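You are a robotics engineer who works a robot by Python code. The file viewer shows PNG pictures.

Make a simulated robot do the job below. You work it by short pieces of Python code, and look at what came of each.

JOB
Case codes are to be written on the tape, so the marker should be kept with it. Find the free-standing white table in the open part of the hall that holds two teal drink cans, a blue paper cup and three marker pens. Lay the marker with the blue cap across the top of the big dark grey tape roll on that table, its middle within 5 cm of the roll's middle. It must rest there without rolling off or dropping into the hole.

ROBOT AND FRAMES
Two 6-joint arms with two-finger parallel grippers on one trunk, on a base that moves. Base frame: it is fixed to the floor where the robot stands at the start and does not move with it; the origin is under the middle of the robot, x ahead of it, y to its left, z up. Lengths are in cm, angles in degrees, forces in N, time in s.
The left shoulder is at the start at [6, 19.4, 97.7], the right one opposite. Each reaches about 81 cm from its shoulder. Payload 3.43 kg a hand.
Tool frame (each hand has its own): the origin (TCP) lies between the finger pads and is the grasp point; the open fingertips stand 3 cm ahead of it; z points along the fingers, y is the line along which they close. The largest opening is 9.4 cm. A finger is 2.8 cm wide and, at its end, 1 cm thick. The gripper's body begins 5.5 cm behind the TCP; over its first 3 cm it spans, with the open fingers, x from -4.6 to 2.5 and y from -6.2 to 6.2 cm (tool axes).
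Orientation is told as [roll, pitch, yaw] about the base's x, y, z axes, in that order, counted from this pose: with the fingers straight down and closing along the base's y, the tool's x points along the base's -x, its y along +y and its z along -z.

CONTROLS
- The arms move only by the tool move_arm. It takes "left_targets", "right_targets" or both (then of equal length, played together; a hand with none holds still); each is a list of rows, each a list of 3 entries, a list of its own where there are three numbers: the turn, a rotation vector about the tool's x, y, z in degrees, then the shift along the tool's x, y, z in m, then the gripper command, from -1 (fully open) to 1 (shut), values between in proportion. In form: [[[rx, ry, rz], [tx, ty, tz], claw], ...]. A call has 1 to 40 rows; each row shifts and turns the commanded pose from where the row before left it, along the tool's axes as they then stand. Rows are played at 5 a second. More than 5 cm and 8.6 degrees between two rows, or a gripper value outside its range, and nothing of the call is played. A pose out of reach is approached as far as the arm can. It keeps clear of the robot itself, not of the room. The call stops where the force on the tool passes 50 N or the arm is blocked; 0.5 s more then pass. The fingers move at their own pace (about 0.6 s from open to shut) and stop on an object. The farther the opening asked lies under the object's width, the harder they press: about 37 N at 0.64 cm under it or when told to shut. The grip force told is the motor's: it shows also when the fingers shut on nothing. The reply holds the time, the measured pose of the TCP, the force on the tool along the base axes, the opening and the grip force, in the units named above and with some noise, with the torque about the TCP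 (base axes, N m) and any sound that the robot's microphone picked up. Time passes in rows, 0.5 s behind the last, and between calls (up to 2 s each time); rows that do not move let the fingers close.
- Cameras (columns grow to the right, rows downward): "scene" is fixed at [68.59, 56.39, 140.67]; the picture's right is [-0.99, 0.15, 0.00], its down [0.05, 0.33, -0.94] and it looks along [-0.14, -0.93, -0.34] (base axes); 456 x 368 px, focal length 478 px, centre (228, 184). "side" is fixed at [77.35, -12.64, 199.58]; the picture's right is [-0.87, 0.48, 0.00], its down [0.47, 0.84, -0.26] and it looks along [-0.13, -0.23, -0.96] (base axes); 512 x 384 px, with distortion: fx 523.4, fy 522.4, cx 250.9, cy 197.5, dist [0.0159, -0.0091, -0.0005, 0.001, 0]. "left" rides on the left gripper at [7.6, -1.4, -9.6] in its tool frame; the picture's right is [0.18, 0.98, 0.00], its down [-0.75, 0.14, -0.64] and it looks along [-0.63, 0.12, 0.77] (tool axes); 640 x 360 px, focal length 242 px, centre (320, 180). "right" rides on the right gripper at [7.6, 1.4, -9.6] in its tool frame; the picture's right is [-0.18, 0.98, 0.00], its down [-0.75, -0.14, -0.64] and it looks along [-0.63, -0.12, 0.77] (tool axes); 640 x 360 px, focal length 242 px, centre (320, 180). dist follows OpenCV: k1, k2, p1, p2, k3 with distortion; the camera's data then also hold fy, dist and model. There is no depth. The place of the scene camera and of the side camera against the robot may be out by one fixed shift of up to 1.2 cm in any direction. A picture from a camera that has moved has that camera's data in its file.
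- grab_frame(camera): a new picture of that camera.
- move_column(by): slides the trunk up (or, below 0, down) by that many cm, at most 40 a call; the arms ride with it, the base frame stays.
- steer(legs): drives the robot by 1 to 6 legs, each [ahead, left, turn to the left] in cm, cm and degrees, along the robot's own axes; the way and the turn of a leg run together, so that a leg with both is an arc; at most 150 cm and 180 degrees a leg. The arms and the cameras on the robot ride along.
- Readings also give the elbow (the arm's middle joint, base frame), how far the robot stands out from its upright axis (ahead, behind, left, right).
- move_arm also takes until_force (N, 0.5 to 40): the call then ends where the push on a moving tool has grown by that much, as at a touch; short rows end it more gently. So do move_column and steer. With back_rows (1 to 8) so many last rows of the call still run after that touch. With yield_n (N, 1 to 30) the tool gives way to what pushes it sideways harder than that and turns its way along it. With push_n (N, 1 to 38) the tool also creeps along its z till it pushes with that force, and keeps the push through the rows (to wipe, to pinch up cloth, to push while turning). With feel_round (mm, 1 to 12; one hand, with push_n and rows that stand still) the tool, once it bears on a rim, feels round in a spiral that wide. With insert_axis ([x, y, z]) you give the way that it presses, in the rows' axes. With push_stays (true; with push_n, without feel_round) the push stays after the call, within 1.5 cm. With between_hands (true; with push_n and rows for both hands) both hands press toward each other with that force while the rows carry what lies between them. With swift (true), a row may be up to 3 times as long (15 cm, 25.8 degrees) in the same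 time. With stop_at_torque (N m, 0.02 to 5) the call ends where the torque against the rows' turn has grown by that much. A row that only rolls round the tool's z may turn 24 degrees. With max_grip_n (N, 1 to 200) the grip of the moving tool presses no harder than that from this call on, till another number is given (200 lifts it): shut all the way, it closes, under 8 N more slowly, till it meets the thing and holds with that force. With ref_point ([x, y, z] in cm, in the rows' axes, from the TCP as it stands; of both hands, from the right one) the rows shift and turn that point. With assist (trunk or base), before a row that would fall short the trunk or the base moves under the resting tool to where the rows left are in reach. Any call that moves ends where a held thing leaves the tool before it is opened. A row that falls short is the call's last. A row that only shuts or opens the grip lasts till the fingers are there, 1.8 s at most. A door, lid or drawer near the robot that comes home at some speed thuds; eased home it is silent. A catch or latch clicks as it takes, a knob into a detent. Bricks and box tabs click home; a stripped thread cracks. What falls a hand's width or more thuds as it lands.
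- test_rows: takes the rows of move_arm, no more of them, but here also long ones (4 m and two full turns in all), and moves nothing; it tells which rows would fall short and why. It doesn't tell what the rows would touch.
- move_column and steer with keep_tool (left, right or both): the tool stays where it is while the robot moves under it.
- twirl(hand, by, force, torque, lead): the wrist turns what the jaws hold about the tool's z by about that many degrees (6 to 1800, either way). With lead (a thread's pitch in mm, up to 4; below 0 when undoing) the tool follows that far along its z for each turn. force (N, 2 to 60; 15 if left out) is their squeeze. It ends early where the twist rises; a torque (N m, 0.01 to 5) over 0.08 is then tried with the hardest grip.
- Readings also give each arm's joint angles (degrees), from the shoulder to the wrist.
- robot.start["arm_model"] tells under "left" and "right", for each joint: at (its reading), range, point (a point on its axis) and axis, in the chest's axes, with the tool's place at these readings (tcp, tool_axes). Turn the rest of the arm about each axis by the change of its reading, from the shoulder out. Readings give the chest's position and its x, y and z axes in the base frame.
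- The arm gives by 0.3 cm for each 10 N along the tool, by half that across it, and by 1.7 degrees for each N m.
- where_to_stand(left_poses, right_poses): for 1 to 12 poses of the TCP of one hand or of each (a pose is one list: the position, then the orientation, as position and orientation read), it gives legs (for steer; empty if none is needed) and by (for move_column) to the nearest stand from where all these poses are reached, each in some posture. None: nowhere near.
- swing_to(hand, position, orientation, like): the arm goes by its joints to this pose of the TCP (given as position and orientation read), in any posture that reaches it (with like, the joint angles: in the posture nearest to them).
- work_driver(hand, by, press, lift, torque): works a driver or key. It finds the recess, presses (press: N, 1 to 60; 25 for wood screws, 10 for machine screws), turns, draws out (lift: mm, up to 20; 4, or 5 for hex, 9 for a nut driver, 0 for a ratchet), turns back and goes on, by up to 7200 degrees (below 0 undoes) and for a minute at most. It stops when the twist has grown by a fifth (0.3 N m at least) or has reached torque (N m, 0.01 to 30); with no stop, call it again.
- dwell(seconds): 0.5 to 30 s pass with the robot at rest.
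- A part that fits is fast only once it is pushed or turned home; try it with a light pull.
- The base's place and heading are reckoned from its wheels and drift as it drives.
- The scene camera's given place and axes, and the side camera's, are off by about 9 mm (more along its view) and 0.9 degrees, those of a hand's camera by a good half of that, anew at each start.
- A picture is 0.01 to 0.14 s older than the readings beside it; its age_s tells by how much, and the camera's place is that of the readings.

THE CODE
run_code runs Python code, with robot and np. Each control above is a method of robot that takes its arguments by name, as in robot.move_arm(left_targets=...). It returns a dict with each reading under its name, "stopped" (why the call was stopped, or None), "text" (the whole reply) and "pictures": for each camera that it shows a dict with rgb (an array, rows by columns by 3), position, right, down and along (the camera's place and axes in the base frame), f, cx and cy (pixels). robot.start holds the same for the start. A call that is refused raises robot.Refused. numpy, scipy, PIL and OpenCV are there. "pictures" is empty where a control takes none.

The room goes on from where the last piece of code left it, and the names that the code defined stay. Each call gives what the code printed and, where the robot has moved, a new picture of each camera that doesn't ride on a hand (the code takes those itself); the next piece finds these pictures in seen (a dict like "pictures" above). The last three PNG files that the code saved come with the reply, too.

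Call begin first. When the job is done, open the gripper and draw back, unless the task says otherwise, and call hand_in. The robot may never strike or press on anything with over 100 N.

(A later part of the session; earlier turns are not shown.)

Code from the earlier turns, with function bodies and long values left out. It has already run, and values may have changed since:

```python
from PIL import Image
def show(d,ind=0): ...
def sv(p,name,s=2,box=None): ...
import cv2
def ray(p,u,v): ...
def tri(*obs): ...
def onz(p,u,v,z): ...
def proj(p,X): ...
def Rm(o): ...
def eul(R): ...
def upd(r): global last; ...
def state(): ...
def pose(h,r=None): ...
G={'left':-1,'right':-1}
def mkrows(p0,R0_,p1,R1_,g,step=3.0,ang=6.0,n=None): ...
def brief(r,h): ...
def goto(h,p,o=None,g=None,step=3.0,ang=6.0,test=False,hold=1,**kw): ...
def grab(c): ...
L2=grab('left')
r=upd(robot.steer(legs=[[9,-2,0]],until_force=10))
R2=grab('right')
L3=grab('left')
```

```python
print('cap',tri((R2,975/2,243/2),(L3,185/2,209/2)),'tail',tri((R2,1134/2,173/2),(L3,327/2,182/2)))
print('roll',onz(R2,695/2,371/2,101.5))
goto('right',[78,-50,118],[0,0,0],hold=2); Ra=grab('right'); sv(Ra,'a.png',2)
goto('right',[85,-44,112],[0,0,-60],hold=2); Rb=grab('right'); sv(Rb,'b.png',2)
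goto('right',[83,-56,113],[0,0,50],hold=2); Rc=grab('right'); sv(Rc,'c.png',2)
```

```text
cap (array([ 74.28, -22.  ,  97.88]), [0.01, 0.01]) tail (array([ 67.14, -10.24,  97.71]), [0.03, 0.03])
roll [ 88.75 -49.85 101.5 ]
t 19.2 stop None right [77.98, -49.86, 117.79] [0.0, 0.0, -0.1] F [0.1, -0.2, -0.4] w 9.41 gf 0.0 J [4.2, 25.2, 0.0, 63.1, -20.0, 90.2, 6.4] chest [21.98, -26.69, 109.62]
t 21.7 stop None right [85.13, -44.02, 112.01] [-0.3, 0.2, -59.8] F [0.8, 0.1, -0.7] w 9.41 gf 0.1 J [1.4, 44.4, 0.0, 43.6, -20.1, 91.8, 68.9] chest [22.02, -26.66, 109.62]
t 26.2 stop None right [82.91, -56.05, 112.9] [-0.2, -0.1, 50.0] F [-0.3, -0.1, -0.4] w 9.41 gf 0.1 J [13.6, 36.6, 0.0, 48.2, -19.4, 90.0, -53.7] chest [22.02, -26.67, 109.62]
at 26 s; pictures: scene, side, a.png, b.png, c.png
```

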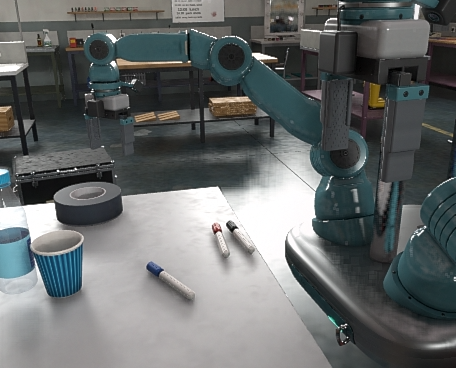

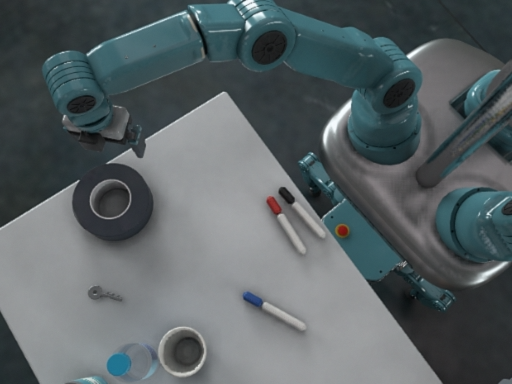

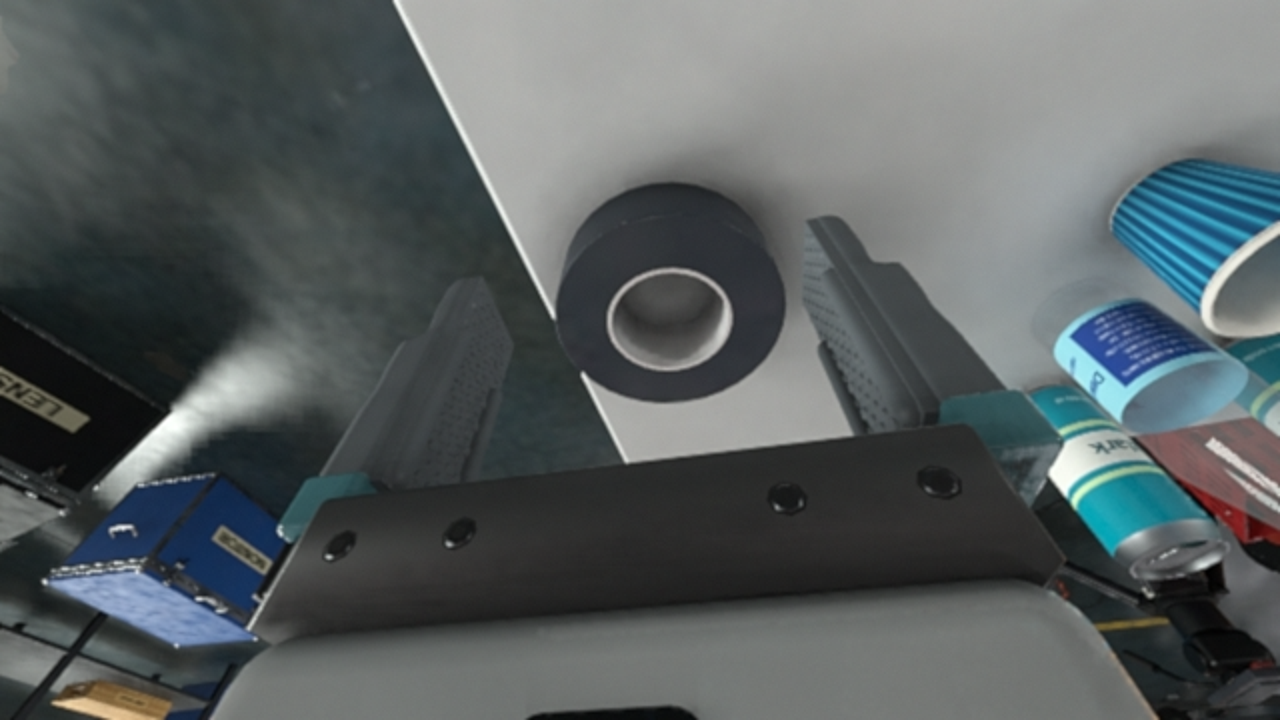

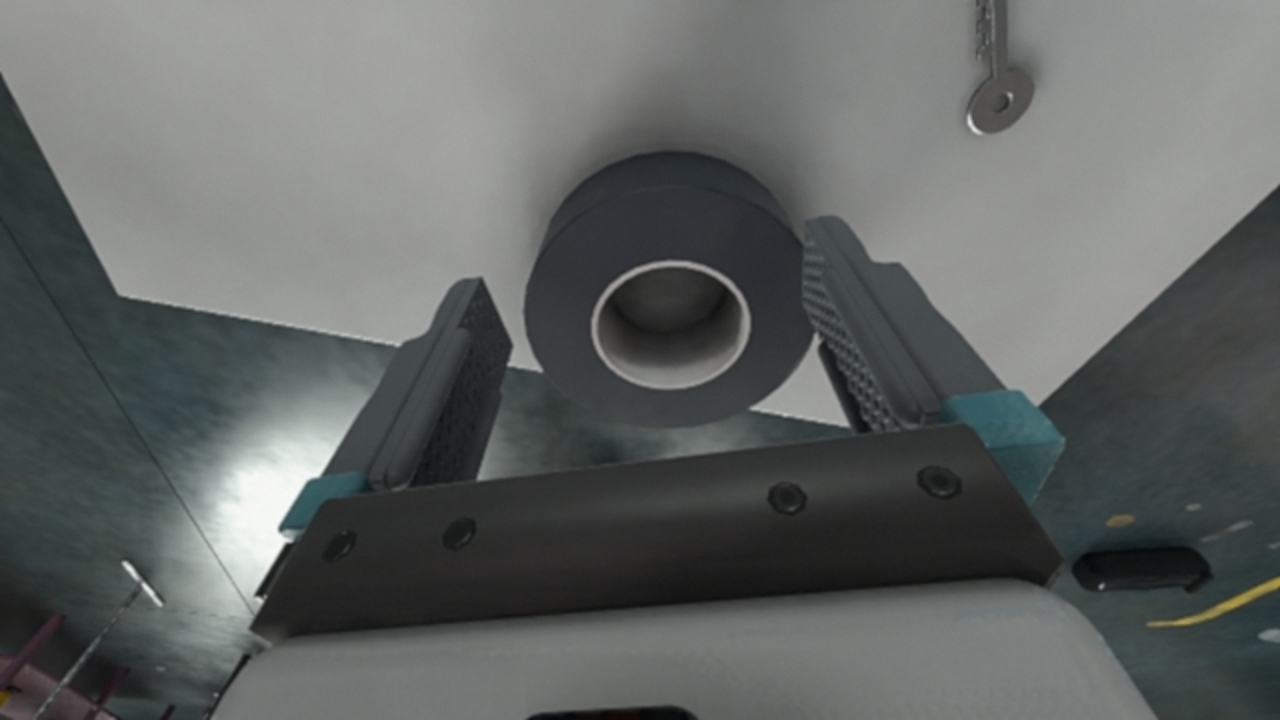

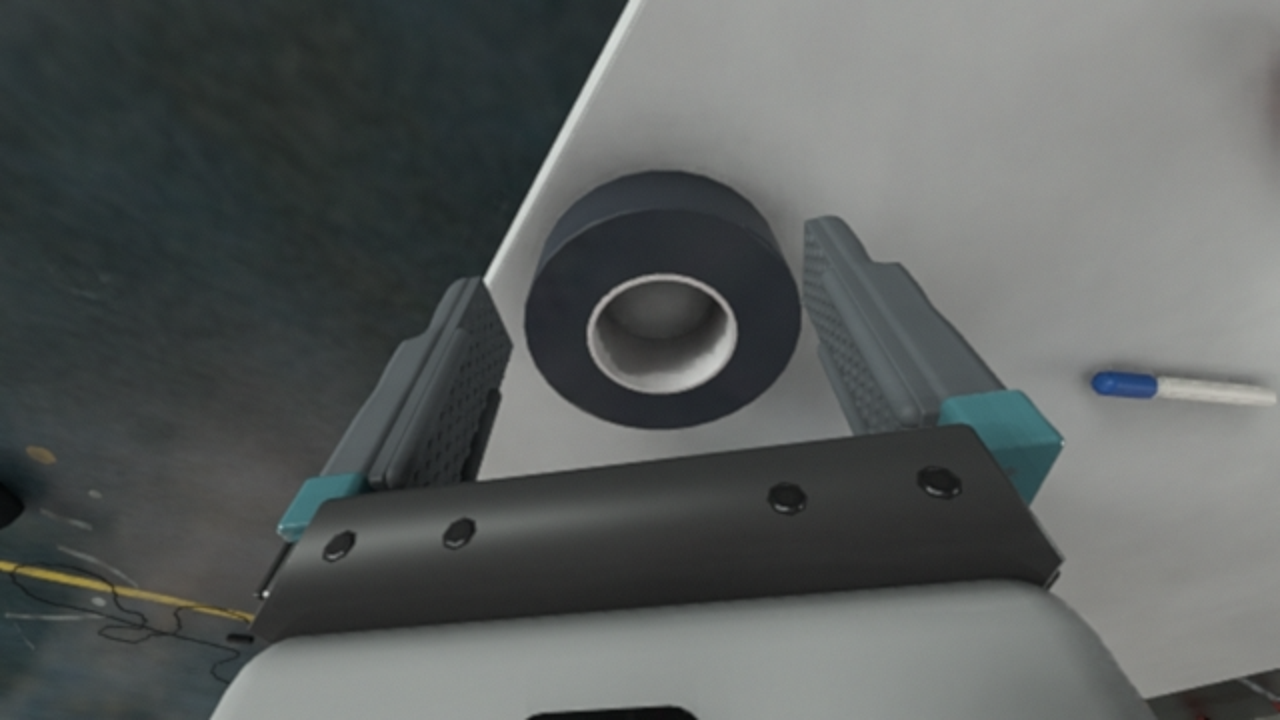

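```python
from scipy.optimize import least_squares
from scipy.ndimage import map_coordinates
def edgepts(p,c,r0,r1):
    g=p['rgb'].astype(float).mean(2);out=[]
    for a in np.linspace(0,2*np.pi,48,endpoint=False):
        rr=np.arange(r0,r1,0.25);u=c[0]+rr*np.cos(a);v=c[1]+rr*np.sin(a)*0.82
        s=map_coordinates(g,[v-0.5,u-0.5],order=1);d=np.gradient(s)
        # outermost strong falling edge
        idx=np.where(d<0.5*d.min())[0]; j=idx[-1]; k=j-np.argmin(d[max(j-8,0):j+1][::-1])
        out.append((u[k],v[k]))
    return np.array(out)
E=[(Ra,edgepts(Ra,(335,159.5),26,37)),(Rb,edgepts(Rb,(335.5,162.5),34,46)),(Rc,edgepts(Rc,(331,166.5),32,44)),(R2,edgepts(R2,(347.5,185.5),13,23))]
def res(x):
    o=[]
    for p,e in E:
        for u,v in e:
            c,d=ray(p,u,v);q=c+d*(x[2]-c[2])/d[2];o.append(np.hypot(*(q[:2]-x[:2]))-x[3])
    return o
f=least_squares(res,[88,-50,102,4],loss='soft_l1',f_scale=0.1);print(f.x,np.std(f.fun))
for p,e in E:
    q=np.array([onz(p,u,v,f.x[2]) for u,v in e]);g=least_squares(lambda x:np.hypot(q[:,0]-x[0],q[:,1]-x[1])-x[2],[88,-50,4],loss='soft_l1',f_scale=0.1);print(g.x.round(2))
roll=f.x.copy()
print('outer',[np.linalg.norm(onz(Rc,u/2,v/2,roll[2])[:2]-roll[:2]).round(2) for u,v in [(525,320),(801,315),(660,430),(660,208)]])
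goto('right',[76,-40,116],[0,0,-20],hold=0)
goto('right',[70.7,-16.1,112],[0,0,-58.7],hold=2); Rd=grab('right'); sv(Rd,'a.png',2)
```

```text
[ 88.59638555 -50.1021165  102.07637362   4.02893043] 0.14666033081700916
[ 88.53 -50.15   4.01]
[ 88.86 -50.21   4.  ]
[ 88.56 -50.1    4.01]
[ 88.55 -49.88   4.11]
outer [np.float64(7.27), np.float64(7.33), np.float64(7.21), np.float64(7.37)]
t 29.0 stop None right [76.11, -39.89, 116.06] [-0.3, -0.2, -20.3] F [-1.6, 0.2, 0.7] w 9.41 gf 0.0 J [-7.3, 24.7, 0.0, 74.3, -20.3, 84.1, 41.2] chest [22.0, -26.59, 109.66]
t 31.3 stop None right [70.42, -16.2, 112.19] [-0.1, 0.2, -58.7] F [0.0, 0.1, -0.2] w 9.41 gf 0.1 J [-31.9, 41.7, 0.0, 69.3, -17.0, 80.3, 106.2] chest [21.93, -26.79, 109.62]
at 31 s; pictures: scene, side, a.png
```

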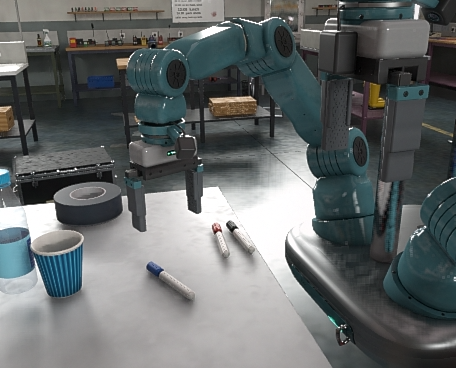

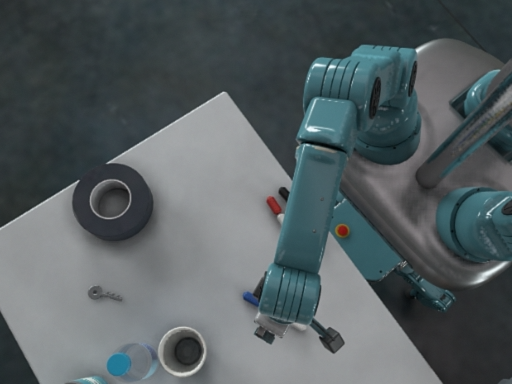

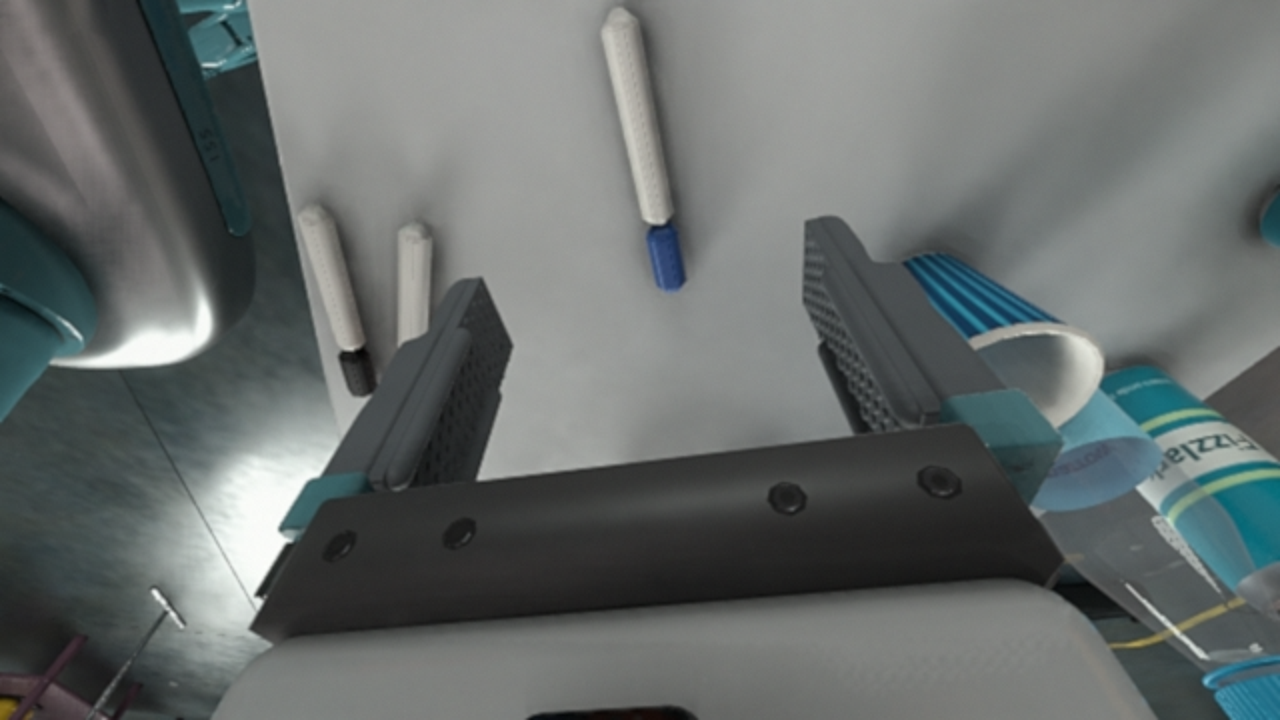

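```python
print('cap',tri((R2,975/2,243/2),(Rd,671/2,291/2),(Rc,1091/2,382/2)),'tail',tri((R2,1134/2,173/2),(Rd,619/2,9/2),(Rc,1279/2,399/2)))
print('neck',tri((R2,1022/2,221/2),(Rd,659/2,221/2),(Rc,1157/2,386/2)))
for z in (97.7,98.1): print(onz(Rd,671/2,291/2,z),onz(Rd,619/2,9/2,z),'width',np.linalg.norm(onz(Rd,618/2,120/2,z)-onz(Rd,656/2,114/2,z)),np.linalg.norm(onz(Rd,649/2,256/2,z)-onz(Rd,680/2,250/2,z)))
sv(Rd,'b.png',6,(270,0,370,160))
goto('right',[70.7,-16.1,104.5],[0,0,-58.7],g=0.0,step=2,hold=3); Re=grab('right'); sv(Re,'a.png',2)
```

```text
cap (array([ 74.53, -22.21,  97.86]), [0.33, 0.18, 0.23]) tail (array([ 67.14, -10.9 ,  98.21]), [0.2, 0.35, 0.21])
neck (array([ 72.05, -18.58,  97.99]), [0.23, 0.31, 0.12])
[ 74.68 -22.48  97.7 ] [ 67.49 -10.98  97.7 ] width 1.76385940482794 1.7364331256918666
[ 74.56 -22.26  98.1 ] [ 67.49 -10.95  98.1 ] width 1.727917822120014 1.7003823099526814
t 33.0 stop None right [70.72, -16.15, 104.46] [-0.1, 0.2, -58.7] F [-1.1, 0.1, 0.1] w 4.7 gf 0.1 J [-29.2, 44.8, 0.0, 79.0, -18.7, 67.4, 107.8] chest [21.98, -26.8, 109.69]
at 33 s; pictures: scene, side, b.png, a.png
```

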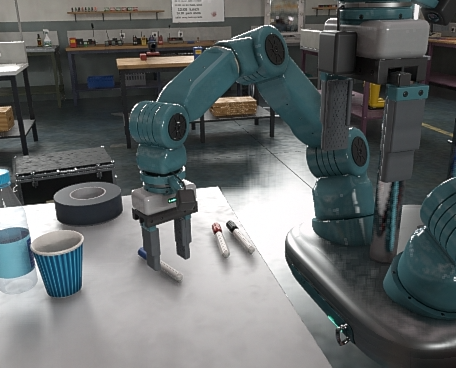

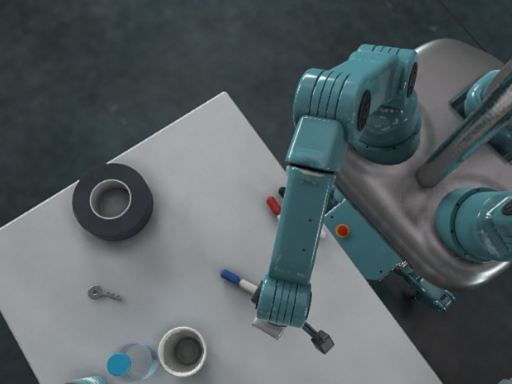

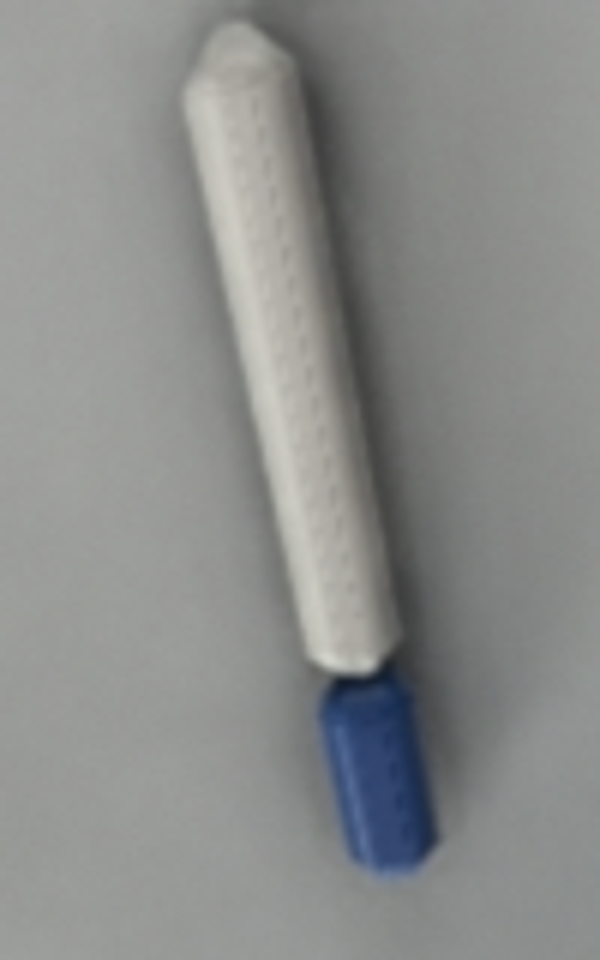

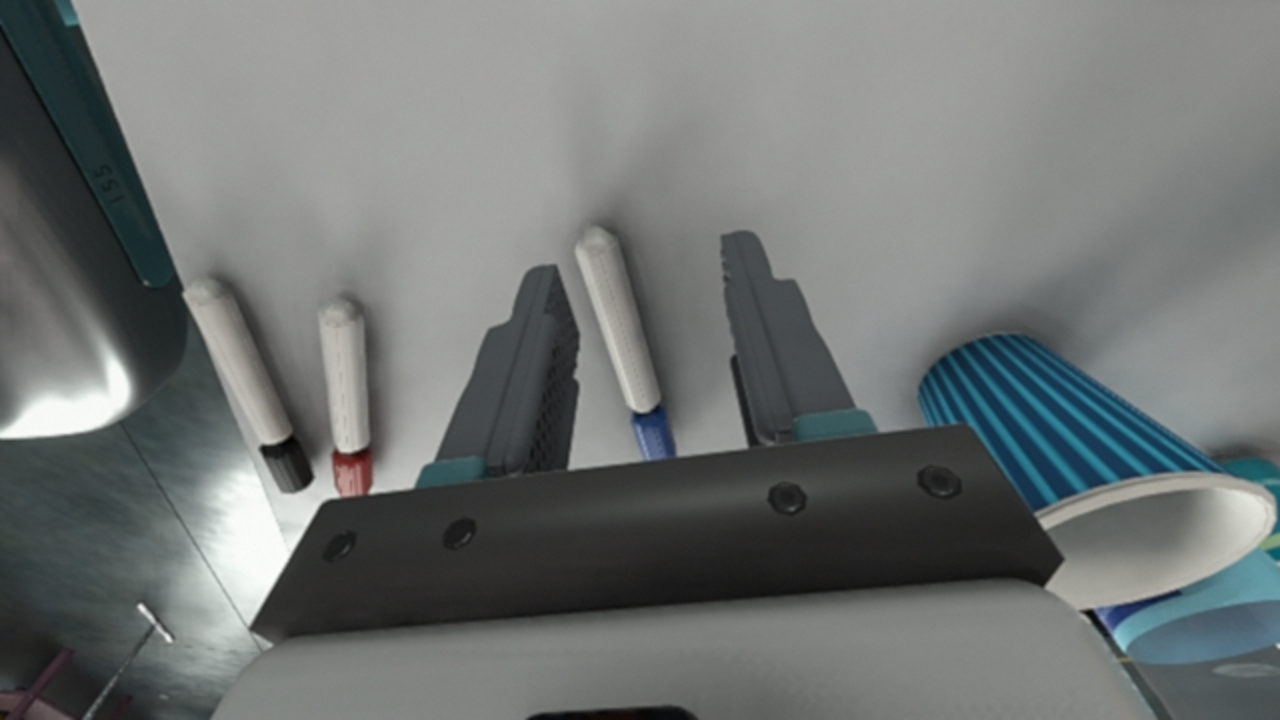

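```python
p,R=pose('right')
def tool(X): return (R.T@(np.array(X)-p)).round(2)
t=tri((Re,597/2,228/2),(Rd,619/2,9/2));n=tri((Re,647/2,409/2),(Rd,659/2,221/2));print(t,n)
for z in (97.7,98.0): print(z,tool(onz(Re,597/2,232/2,z)),tool(onz(Re,647/2,409/2,z)))
for u,v in [(556,265),(579,335),(722,235),(724,300)]: print('tip',tool(onz(Re,u/2,v/2,p[2]-3)))
im=cv2.resize(Re['rgb'],None,fx=4,fy=4,interpolation=cv2.INTER_CUBIC)
for sy in(-1,1):
    for sx in(-1,1):
        q=proj(Re,p+R@np.array([1.4*sx,2.35*sy,3]))[0]*4; cv2.circle(im,tuple(map(int,q)),4,(255,0,0),-1)
Image.fromarray(im[380:1000,850:1750]).save('a.png')
```

```text
(array([ 67.86,  -9.8 , 112.58]), [0.24, 0.24]) (array([ 70.26, -14.5 , 108.48]), [0.06, 0.06])
97.7 [ 0.23 -1.58  6.76] [-9.22 -1.39  6.73]
98.0 [ 0.36 -1.52  6.46] [-8.92 -1.35  6.43]
tip [ 1.11 -2.37  3.01]
tip [-1.55 -2.38  3.  ]
tip [1.15 2.58 3.  ]
tip [-1.06  2.47  2.99]
at 33 s; pictures: a.png
```

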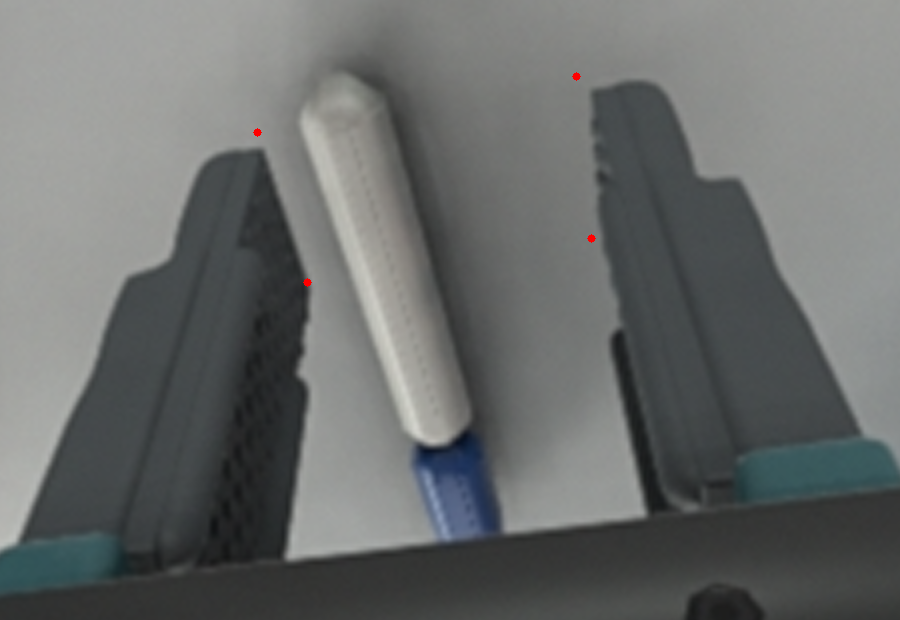

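```python
Dprev=seen['side']
goto('right',[72.5,-21,111],[0,0,-58.7],step=2,hold=3); Rf=grab('right'); sv(Rf,'a.png',2)
upd(robot.dwell(seconds=2)); Rg=grab('right'); sv(Rg,'b.png',2)
Lg=grab('left'); sv(Lg,'c.png',2)
```

```text
t 34.7 stop None right [72.49, -21.01, 111.06] [-0.1, 0.2, -58.7] F [-0.6, -0.4, 0.9] w 4.7 gf 0.2 J [-26.1, 38.4, 0.0, 74.2, -18.2, 77.1, 101.4] chest [21.93, -26.81, 109.69]
at 37 s; pictures: scene, side, a.png, b.png, c.png
```

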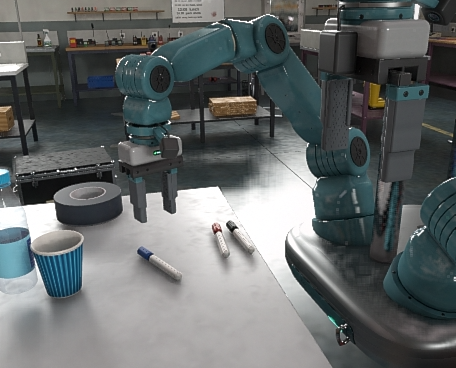

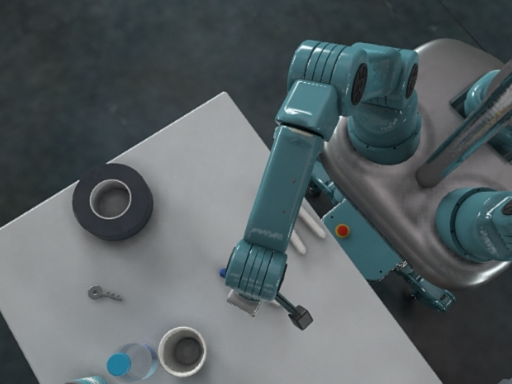

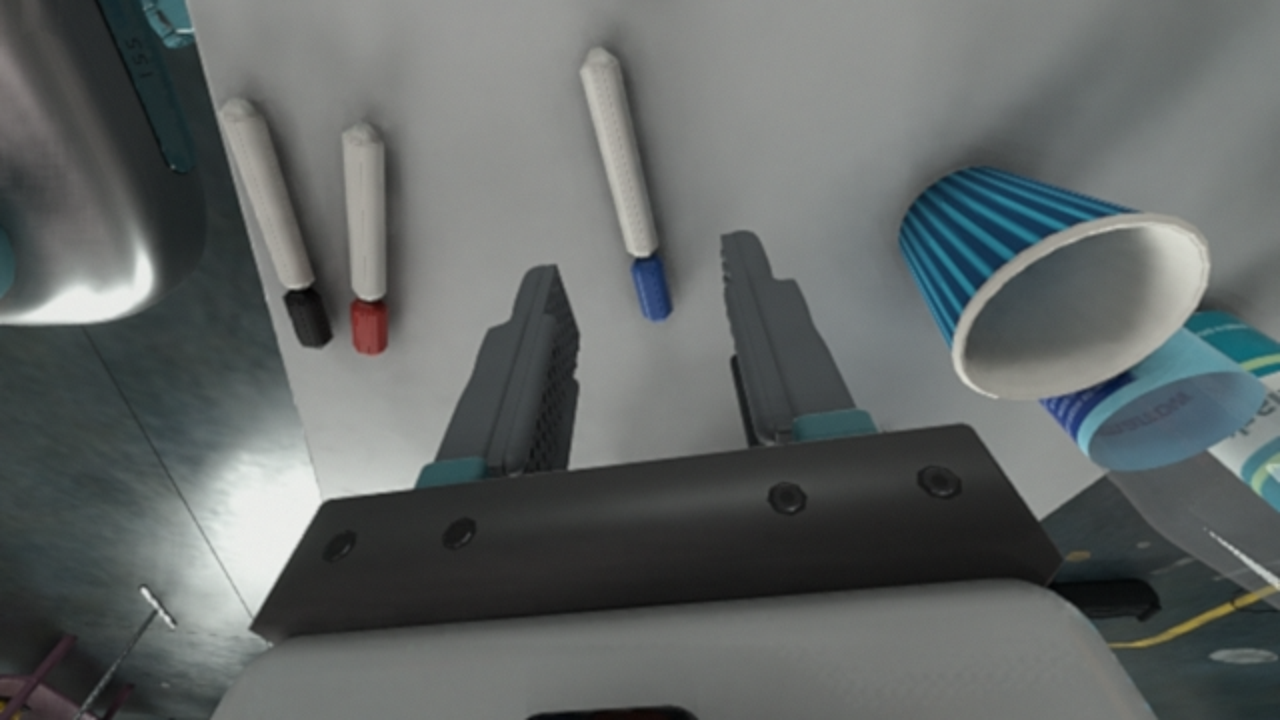

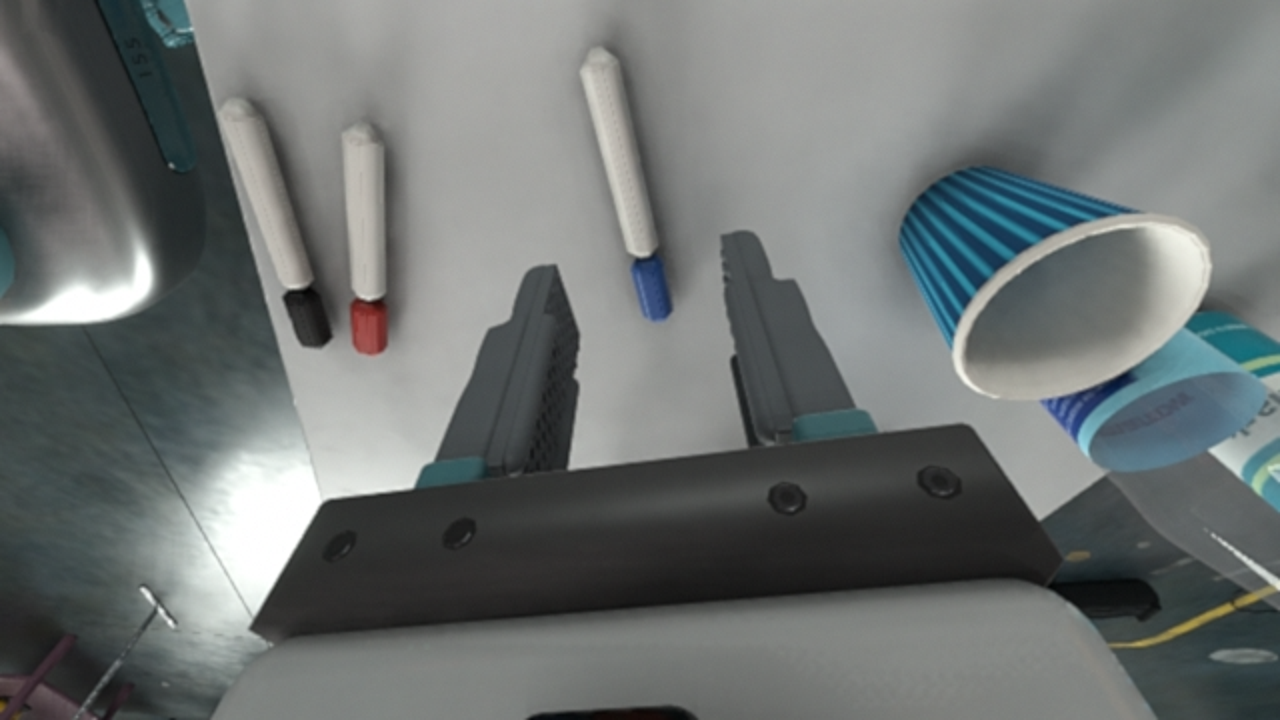

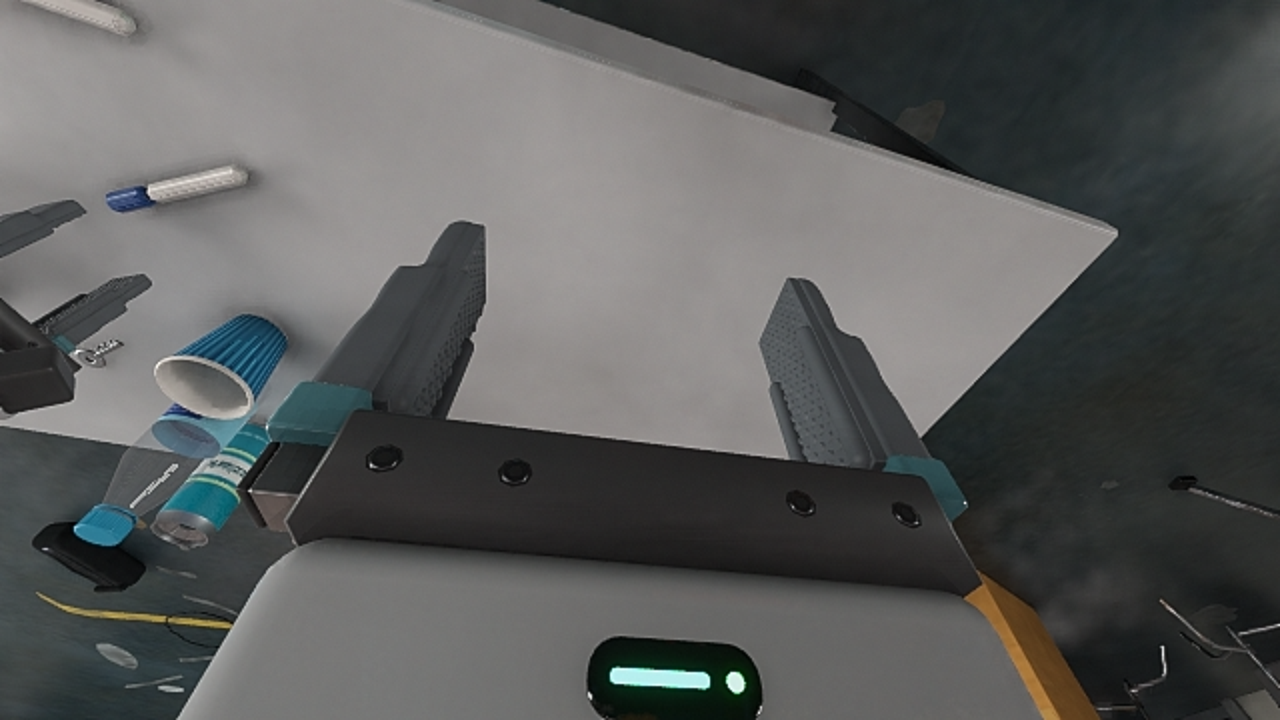

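```python
print('cap',tri((Rg,658/2,320/2),(Lg,106/2,201/2)),'tail',tri((Rg,598/2,48/2),(Lg,249/2,174/2)),'neck',tri((Rg,645/2,256/2),(Lg,150/2,194/2)))
c=onz(Rg,658/2,319/2,97.95);t=onz(Rg,598/2,49/2,97.95);m=(c+t)/2;yaw=np.degrees(np.arctan2(*(c-t)[[1,0]]));print(c,t,m,yaw,np.linalg.norm(c-t))
goto('right',[m[0],m[1],103.5],[0,0,yaw],step=1.5,hold=3); Rh=grab('right'); sv(Rh,'a.png',2)
```

```text
cap (array([ 76.79, -28.94,  97.  ]), [0.08, 0.08]) tail (array([ 69.38, -16.96,  96.83]), [0.1, 0.1]) neck (array([ 74.58, -25.21,  96.98]), [0.0, 0.0])
[ 76.51 -28.17  97.95] [ 69.35 -16.92  97.95] [ 72.93  -22.545  97.95 ] -57.525512386240685 13.335220283144938
t 38.7 stop None right [73.01, -22.5, 103.59] [0.4, -0.1, -57.2] F [0.6, -0.9, -0.4] w 4.7 gf 0.1 J [-21.8, 40.0, 0.0, 85.1, -20.9, 63.8, 100.7] chest [21.96, -26.81, 109.69]
at 39 s; pictures: scene, side, a.png
```

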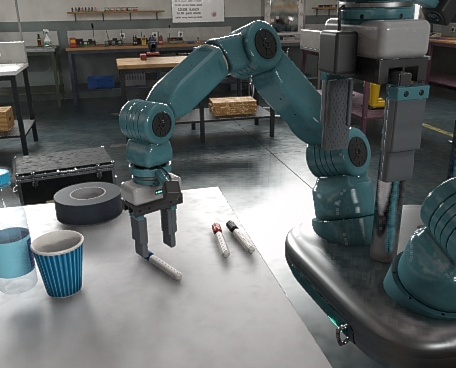

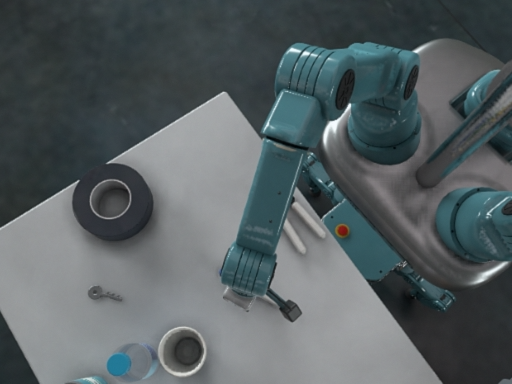

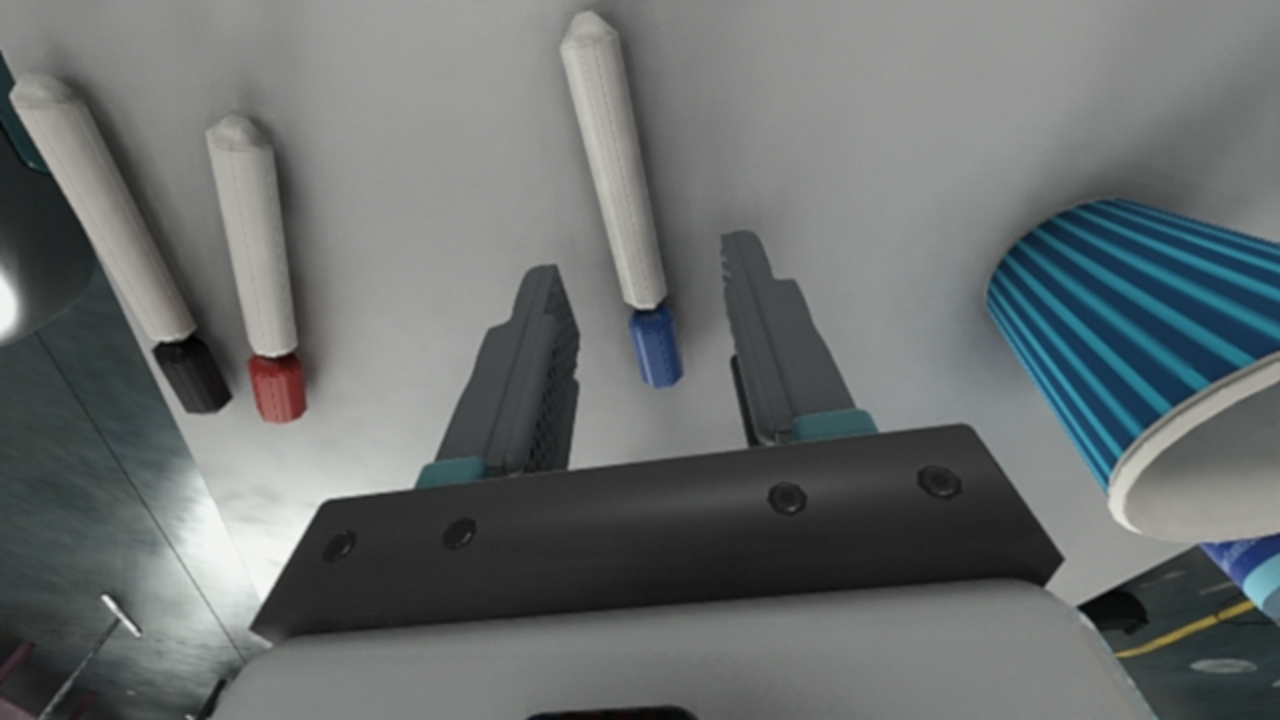

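```python
p,R=pose('right')
print('tail',tri((Rg,598/2,48/2),(Rh,587/2,12/2),(Re,597/2,228/2)),'neck',tri((Rg,645/2,256/2),(Rh,647/2,307/2),(Re,647/2,409/2)),'cap',tri((Rg,658/2,320/2),(Rh,663/2,387/2)))
for z in (97.4,97.7,98.0): print(z,tool(onz(Rh,587/2,13/2,z)),tool(onz(Rh,647/2,307/2,z)),tool(onz(Rh,663/2,387/2,z)))
print('key',tri((Rb,1003/2,102/2),(R2,788/2,409/2)))
```

```text
tail (array([ 69.25, -17.08,  96.71]), [0.06, 0.07, 0.01]) neck (array([ 74.44, -25.1 ,  97.33]), [0.09, 0.09, 0.01]) cap (array([ 76.4 , -28.09,  98.24]), [0.07, 0.07])
97.4 [ 6.65 -0.26  6.18] [-2.94 -0.32  6.19] [-7.32 -0.38  6.2 ]
97.7 [ 6.67 -0.24  5.88] [-2.74 -0.3   5.89] [-7.04 -0.34  5.9 ]
98.0 [ 6.68 -0.2   5.58] [-2.54 -0.27  5.59] [-6.75 -0.31  5.6 ]
key (array([ 99.35, -36.11,  97.47]), [0.26, 0.26])
at 39 s; pictures: none, as the robot has not moved
```

```python
tgt=p+R@np.array([-0.15,-0.35,0]); 
goto('right',[tgt[0],tgt[1],101.6],[0,0,-57.6],step=1,hold=2)
r=goto('right',[tgt[0],tgt[1],99.0],[0,0,-57.6],step=0.13,hold=0,until_force=3)
Ri=grab('right'); sv(Ri,'a.png',2)
```

```text
t 39.8 stop None right [72.89, -22.87, 101.44] [-0.1, -0.2, -57.6] F [0.4, -0.7, -0.2] w 4.7 gf 0.1 J [-20.9, 41.3, 0.0, 87.1, -21.7, 61.0, 101.6] chest [21.97, -26.79, 109.69]
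t 43.1 stop stopped in row 14 (right hand): the force on the tool changed by as much as was asked; the commanded pose now lies on the row's line, as far along as the tool got right [72.8, -22.63, 99.94] [-0.1, -0.2, -57.6] F [0.6, 0.5, 0.1] w 4.68 gf 0.1 J [-20.5, 42.4, 0.0, 88.4, -22.3, 58.6, 102.3] chest [21.95, -26.81, 109.69]
at 43 s; pictures: scene, side, a.png
```

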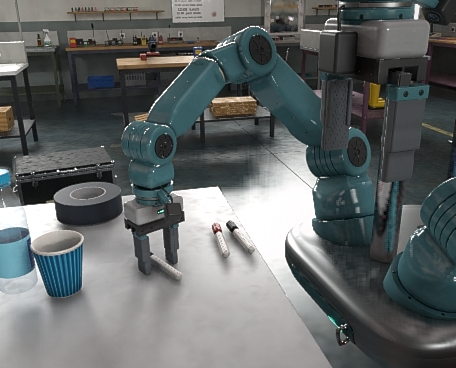

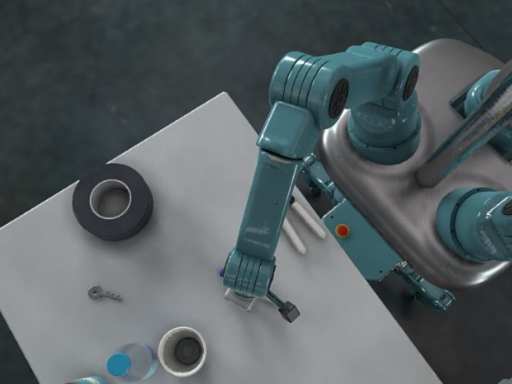

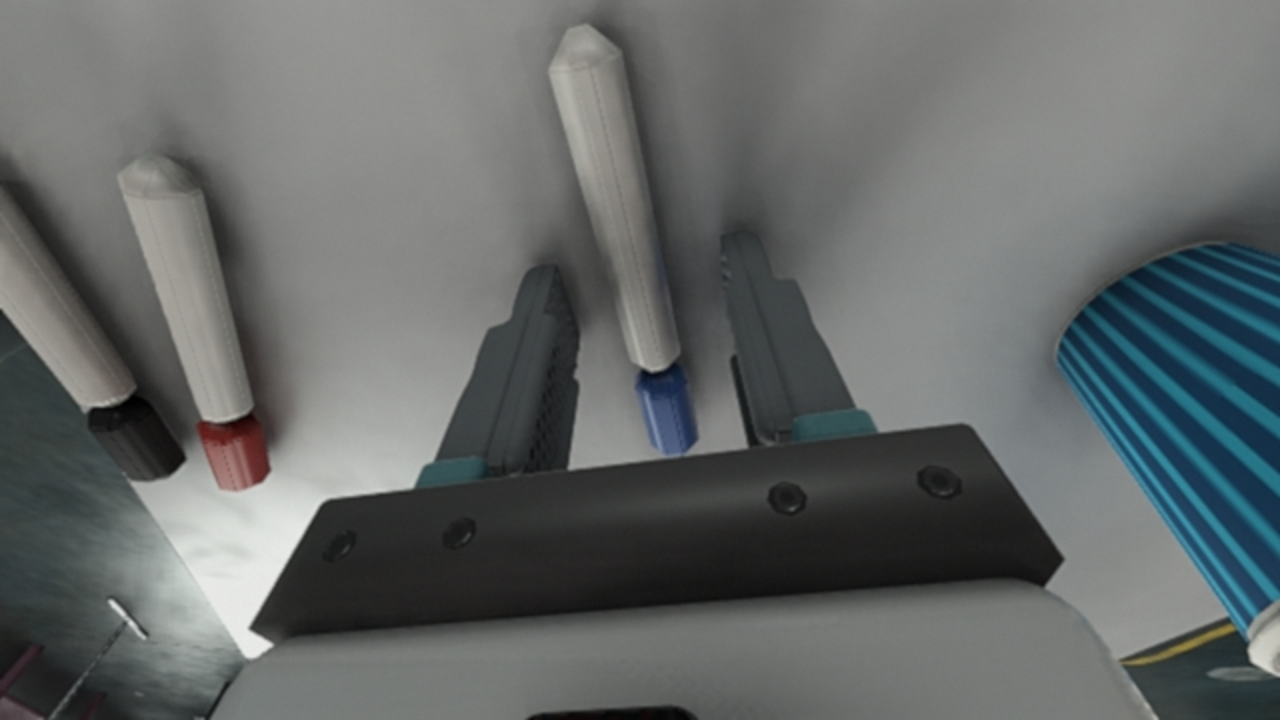

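```python
Z=[0,0,0]
r=upd(robot.move_arm(right_targets=[[Z,[0,0,-0.002],0.0],[Z,Z,0.0]])); brief(r,'right')
G['right']=1
r=upd(robot.move_arm(right_targets=[[Z,Z,1.0]]*7,max_grip_n=12)); brief(r,'right')
zs=[state()['right_position'][2] for i in range(3)]; zgrip=np.mean(zs); print(zs)
Rj=grab('right'); sv(Rj,'a.png',2)
p,R=pose('right')
goto('right',[p[0],p[1],108.5],step=1.2,hold=2)
Rk=grab('right'); sv(Rk,'b.png',2)
```

```text
t 43.6 stop None right [72.7, -22.67, 100.13] [-0.1, -0.2, -57.6] F [0.4, -1.0, -0.2] w 4.71 gf 0.0 J [-20.5, 42.3, 0.0, 88.3, -22.3, 58.8, 102.3] chest [21.95, -26.81, 109.69]
t 47.4 stop None right [72.71, -22.66, 100.17] [0.0, -0.2, -57.6] F [0.4, -0.2, -1.3] w 1.56 gf 9.9 J [-20.5, 42.2, 0.0, 88.3, -22.3, 58.8, 102.3] chest [21.95, -26.81, 109.69]
[100.17, 100.17, 100.17]
t 50.8 stop None right [72.66, -22.4, 108.37] [0.0, -0.2, -57.6] F [0.5, -0.7, 0.7] w 1.56 gf 10.3 J [-23.8, 37.3, 0.0, 80.3, -19.4, 71.8, 100.0] chest [21.95, -26.81, 109.69]
at 51 s; pictures: scene, side, a.png, b.png
```

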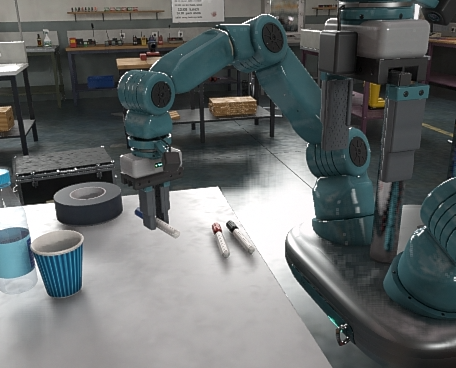

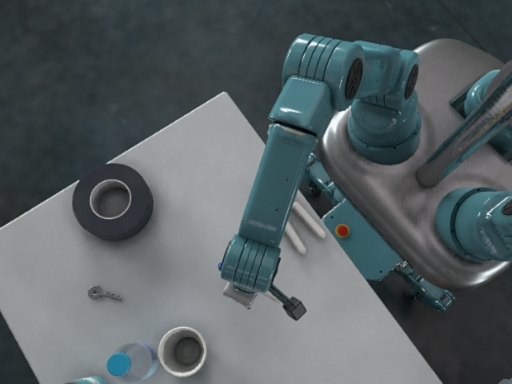

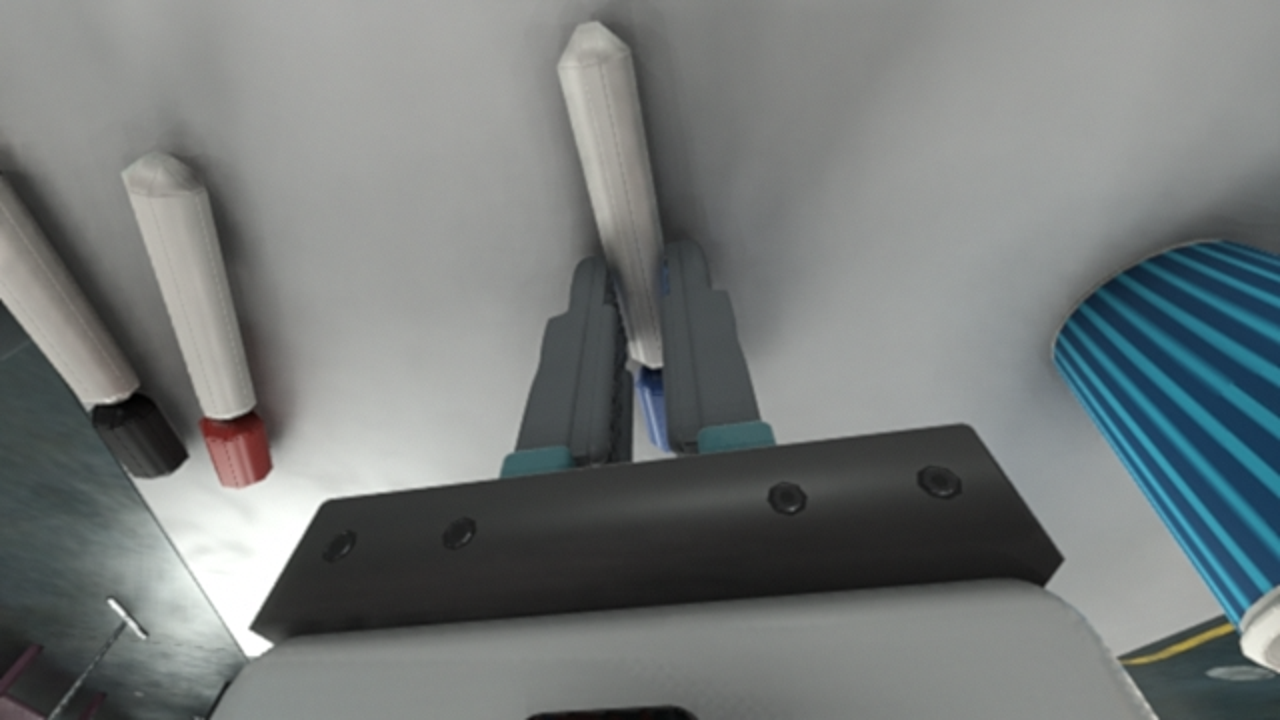

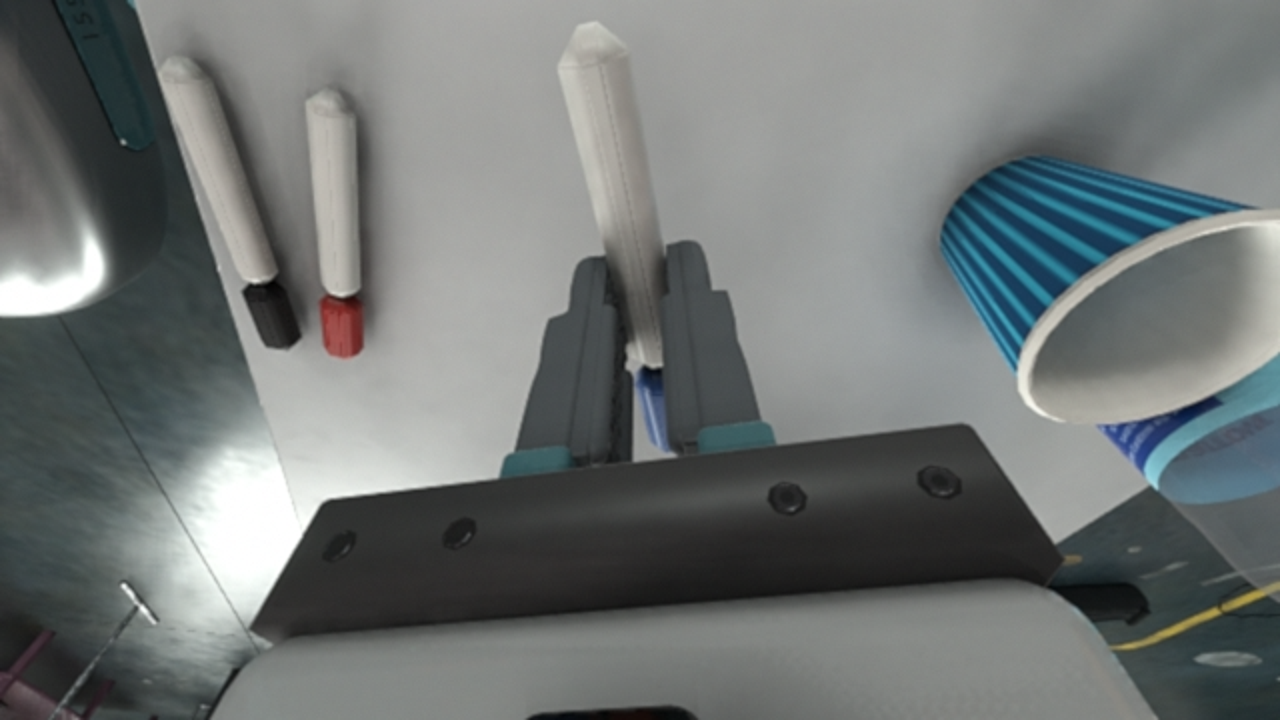

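```python
goto('right',[roll[0],roll[1],108.3],[0,-0.2,-57.6],step=2,hold=3)
Rl=grab('right'); sv(Rl,'a.png',2)
p,R=pose('right')
print('tail',tool(onz(Rl,594/2,22/2,p[2]-2.42)),'neck',tool(onz(Rl,648/2,367/2,p[2]-2.42)))
```

```text
t 55.2 stop None right [88.6, -50.41, 108.22] [0.0, -0.2, -57.6] F [-0.1, -0.3, 0.3] w 1.56 gf 10.1 J [9.3, 58.2, 0.0, 19.0, -20.2, 98.8, 55.4] chest [21.95, -26.81, 109.69]
tail [6.63 0.31 2.4 ] neck [-2.78 -0.22  2.43]
at 55 s; pictures: scene, side, a.png
```

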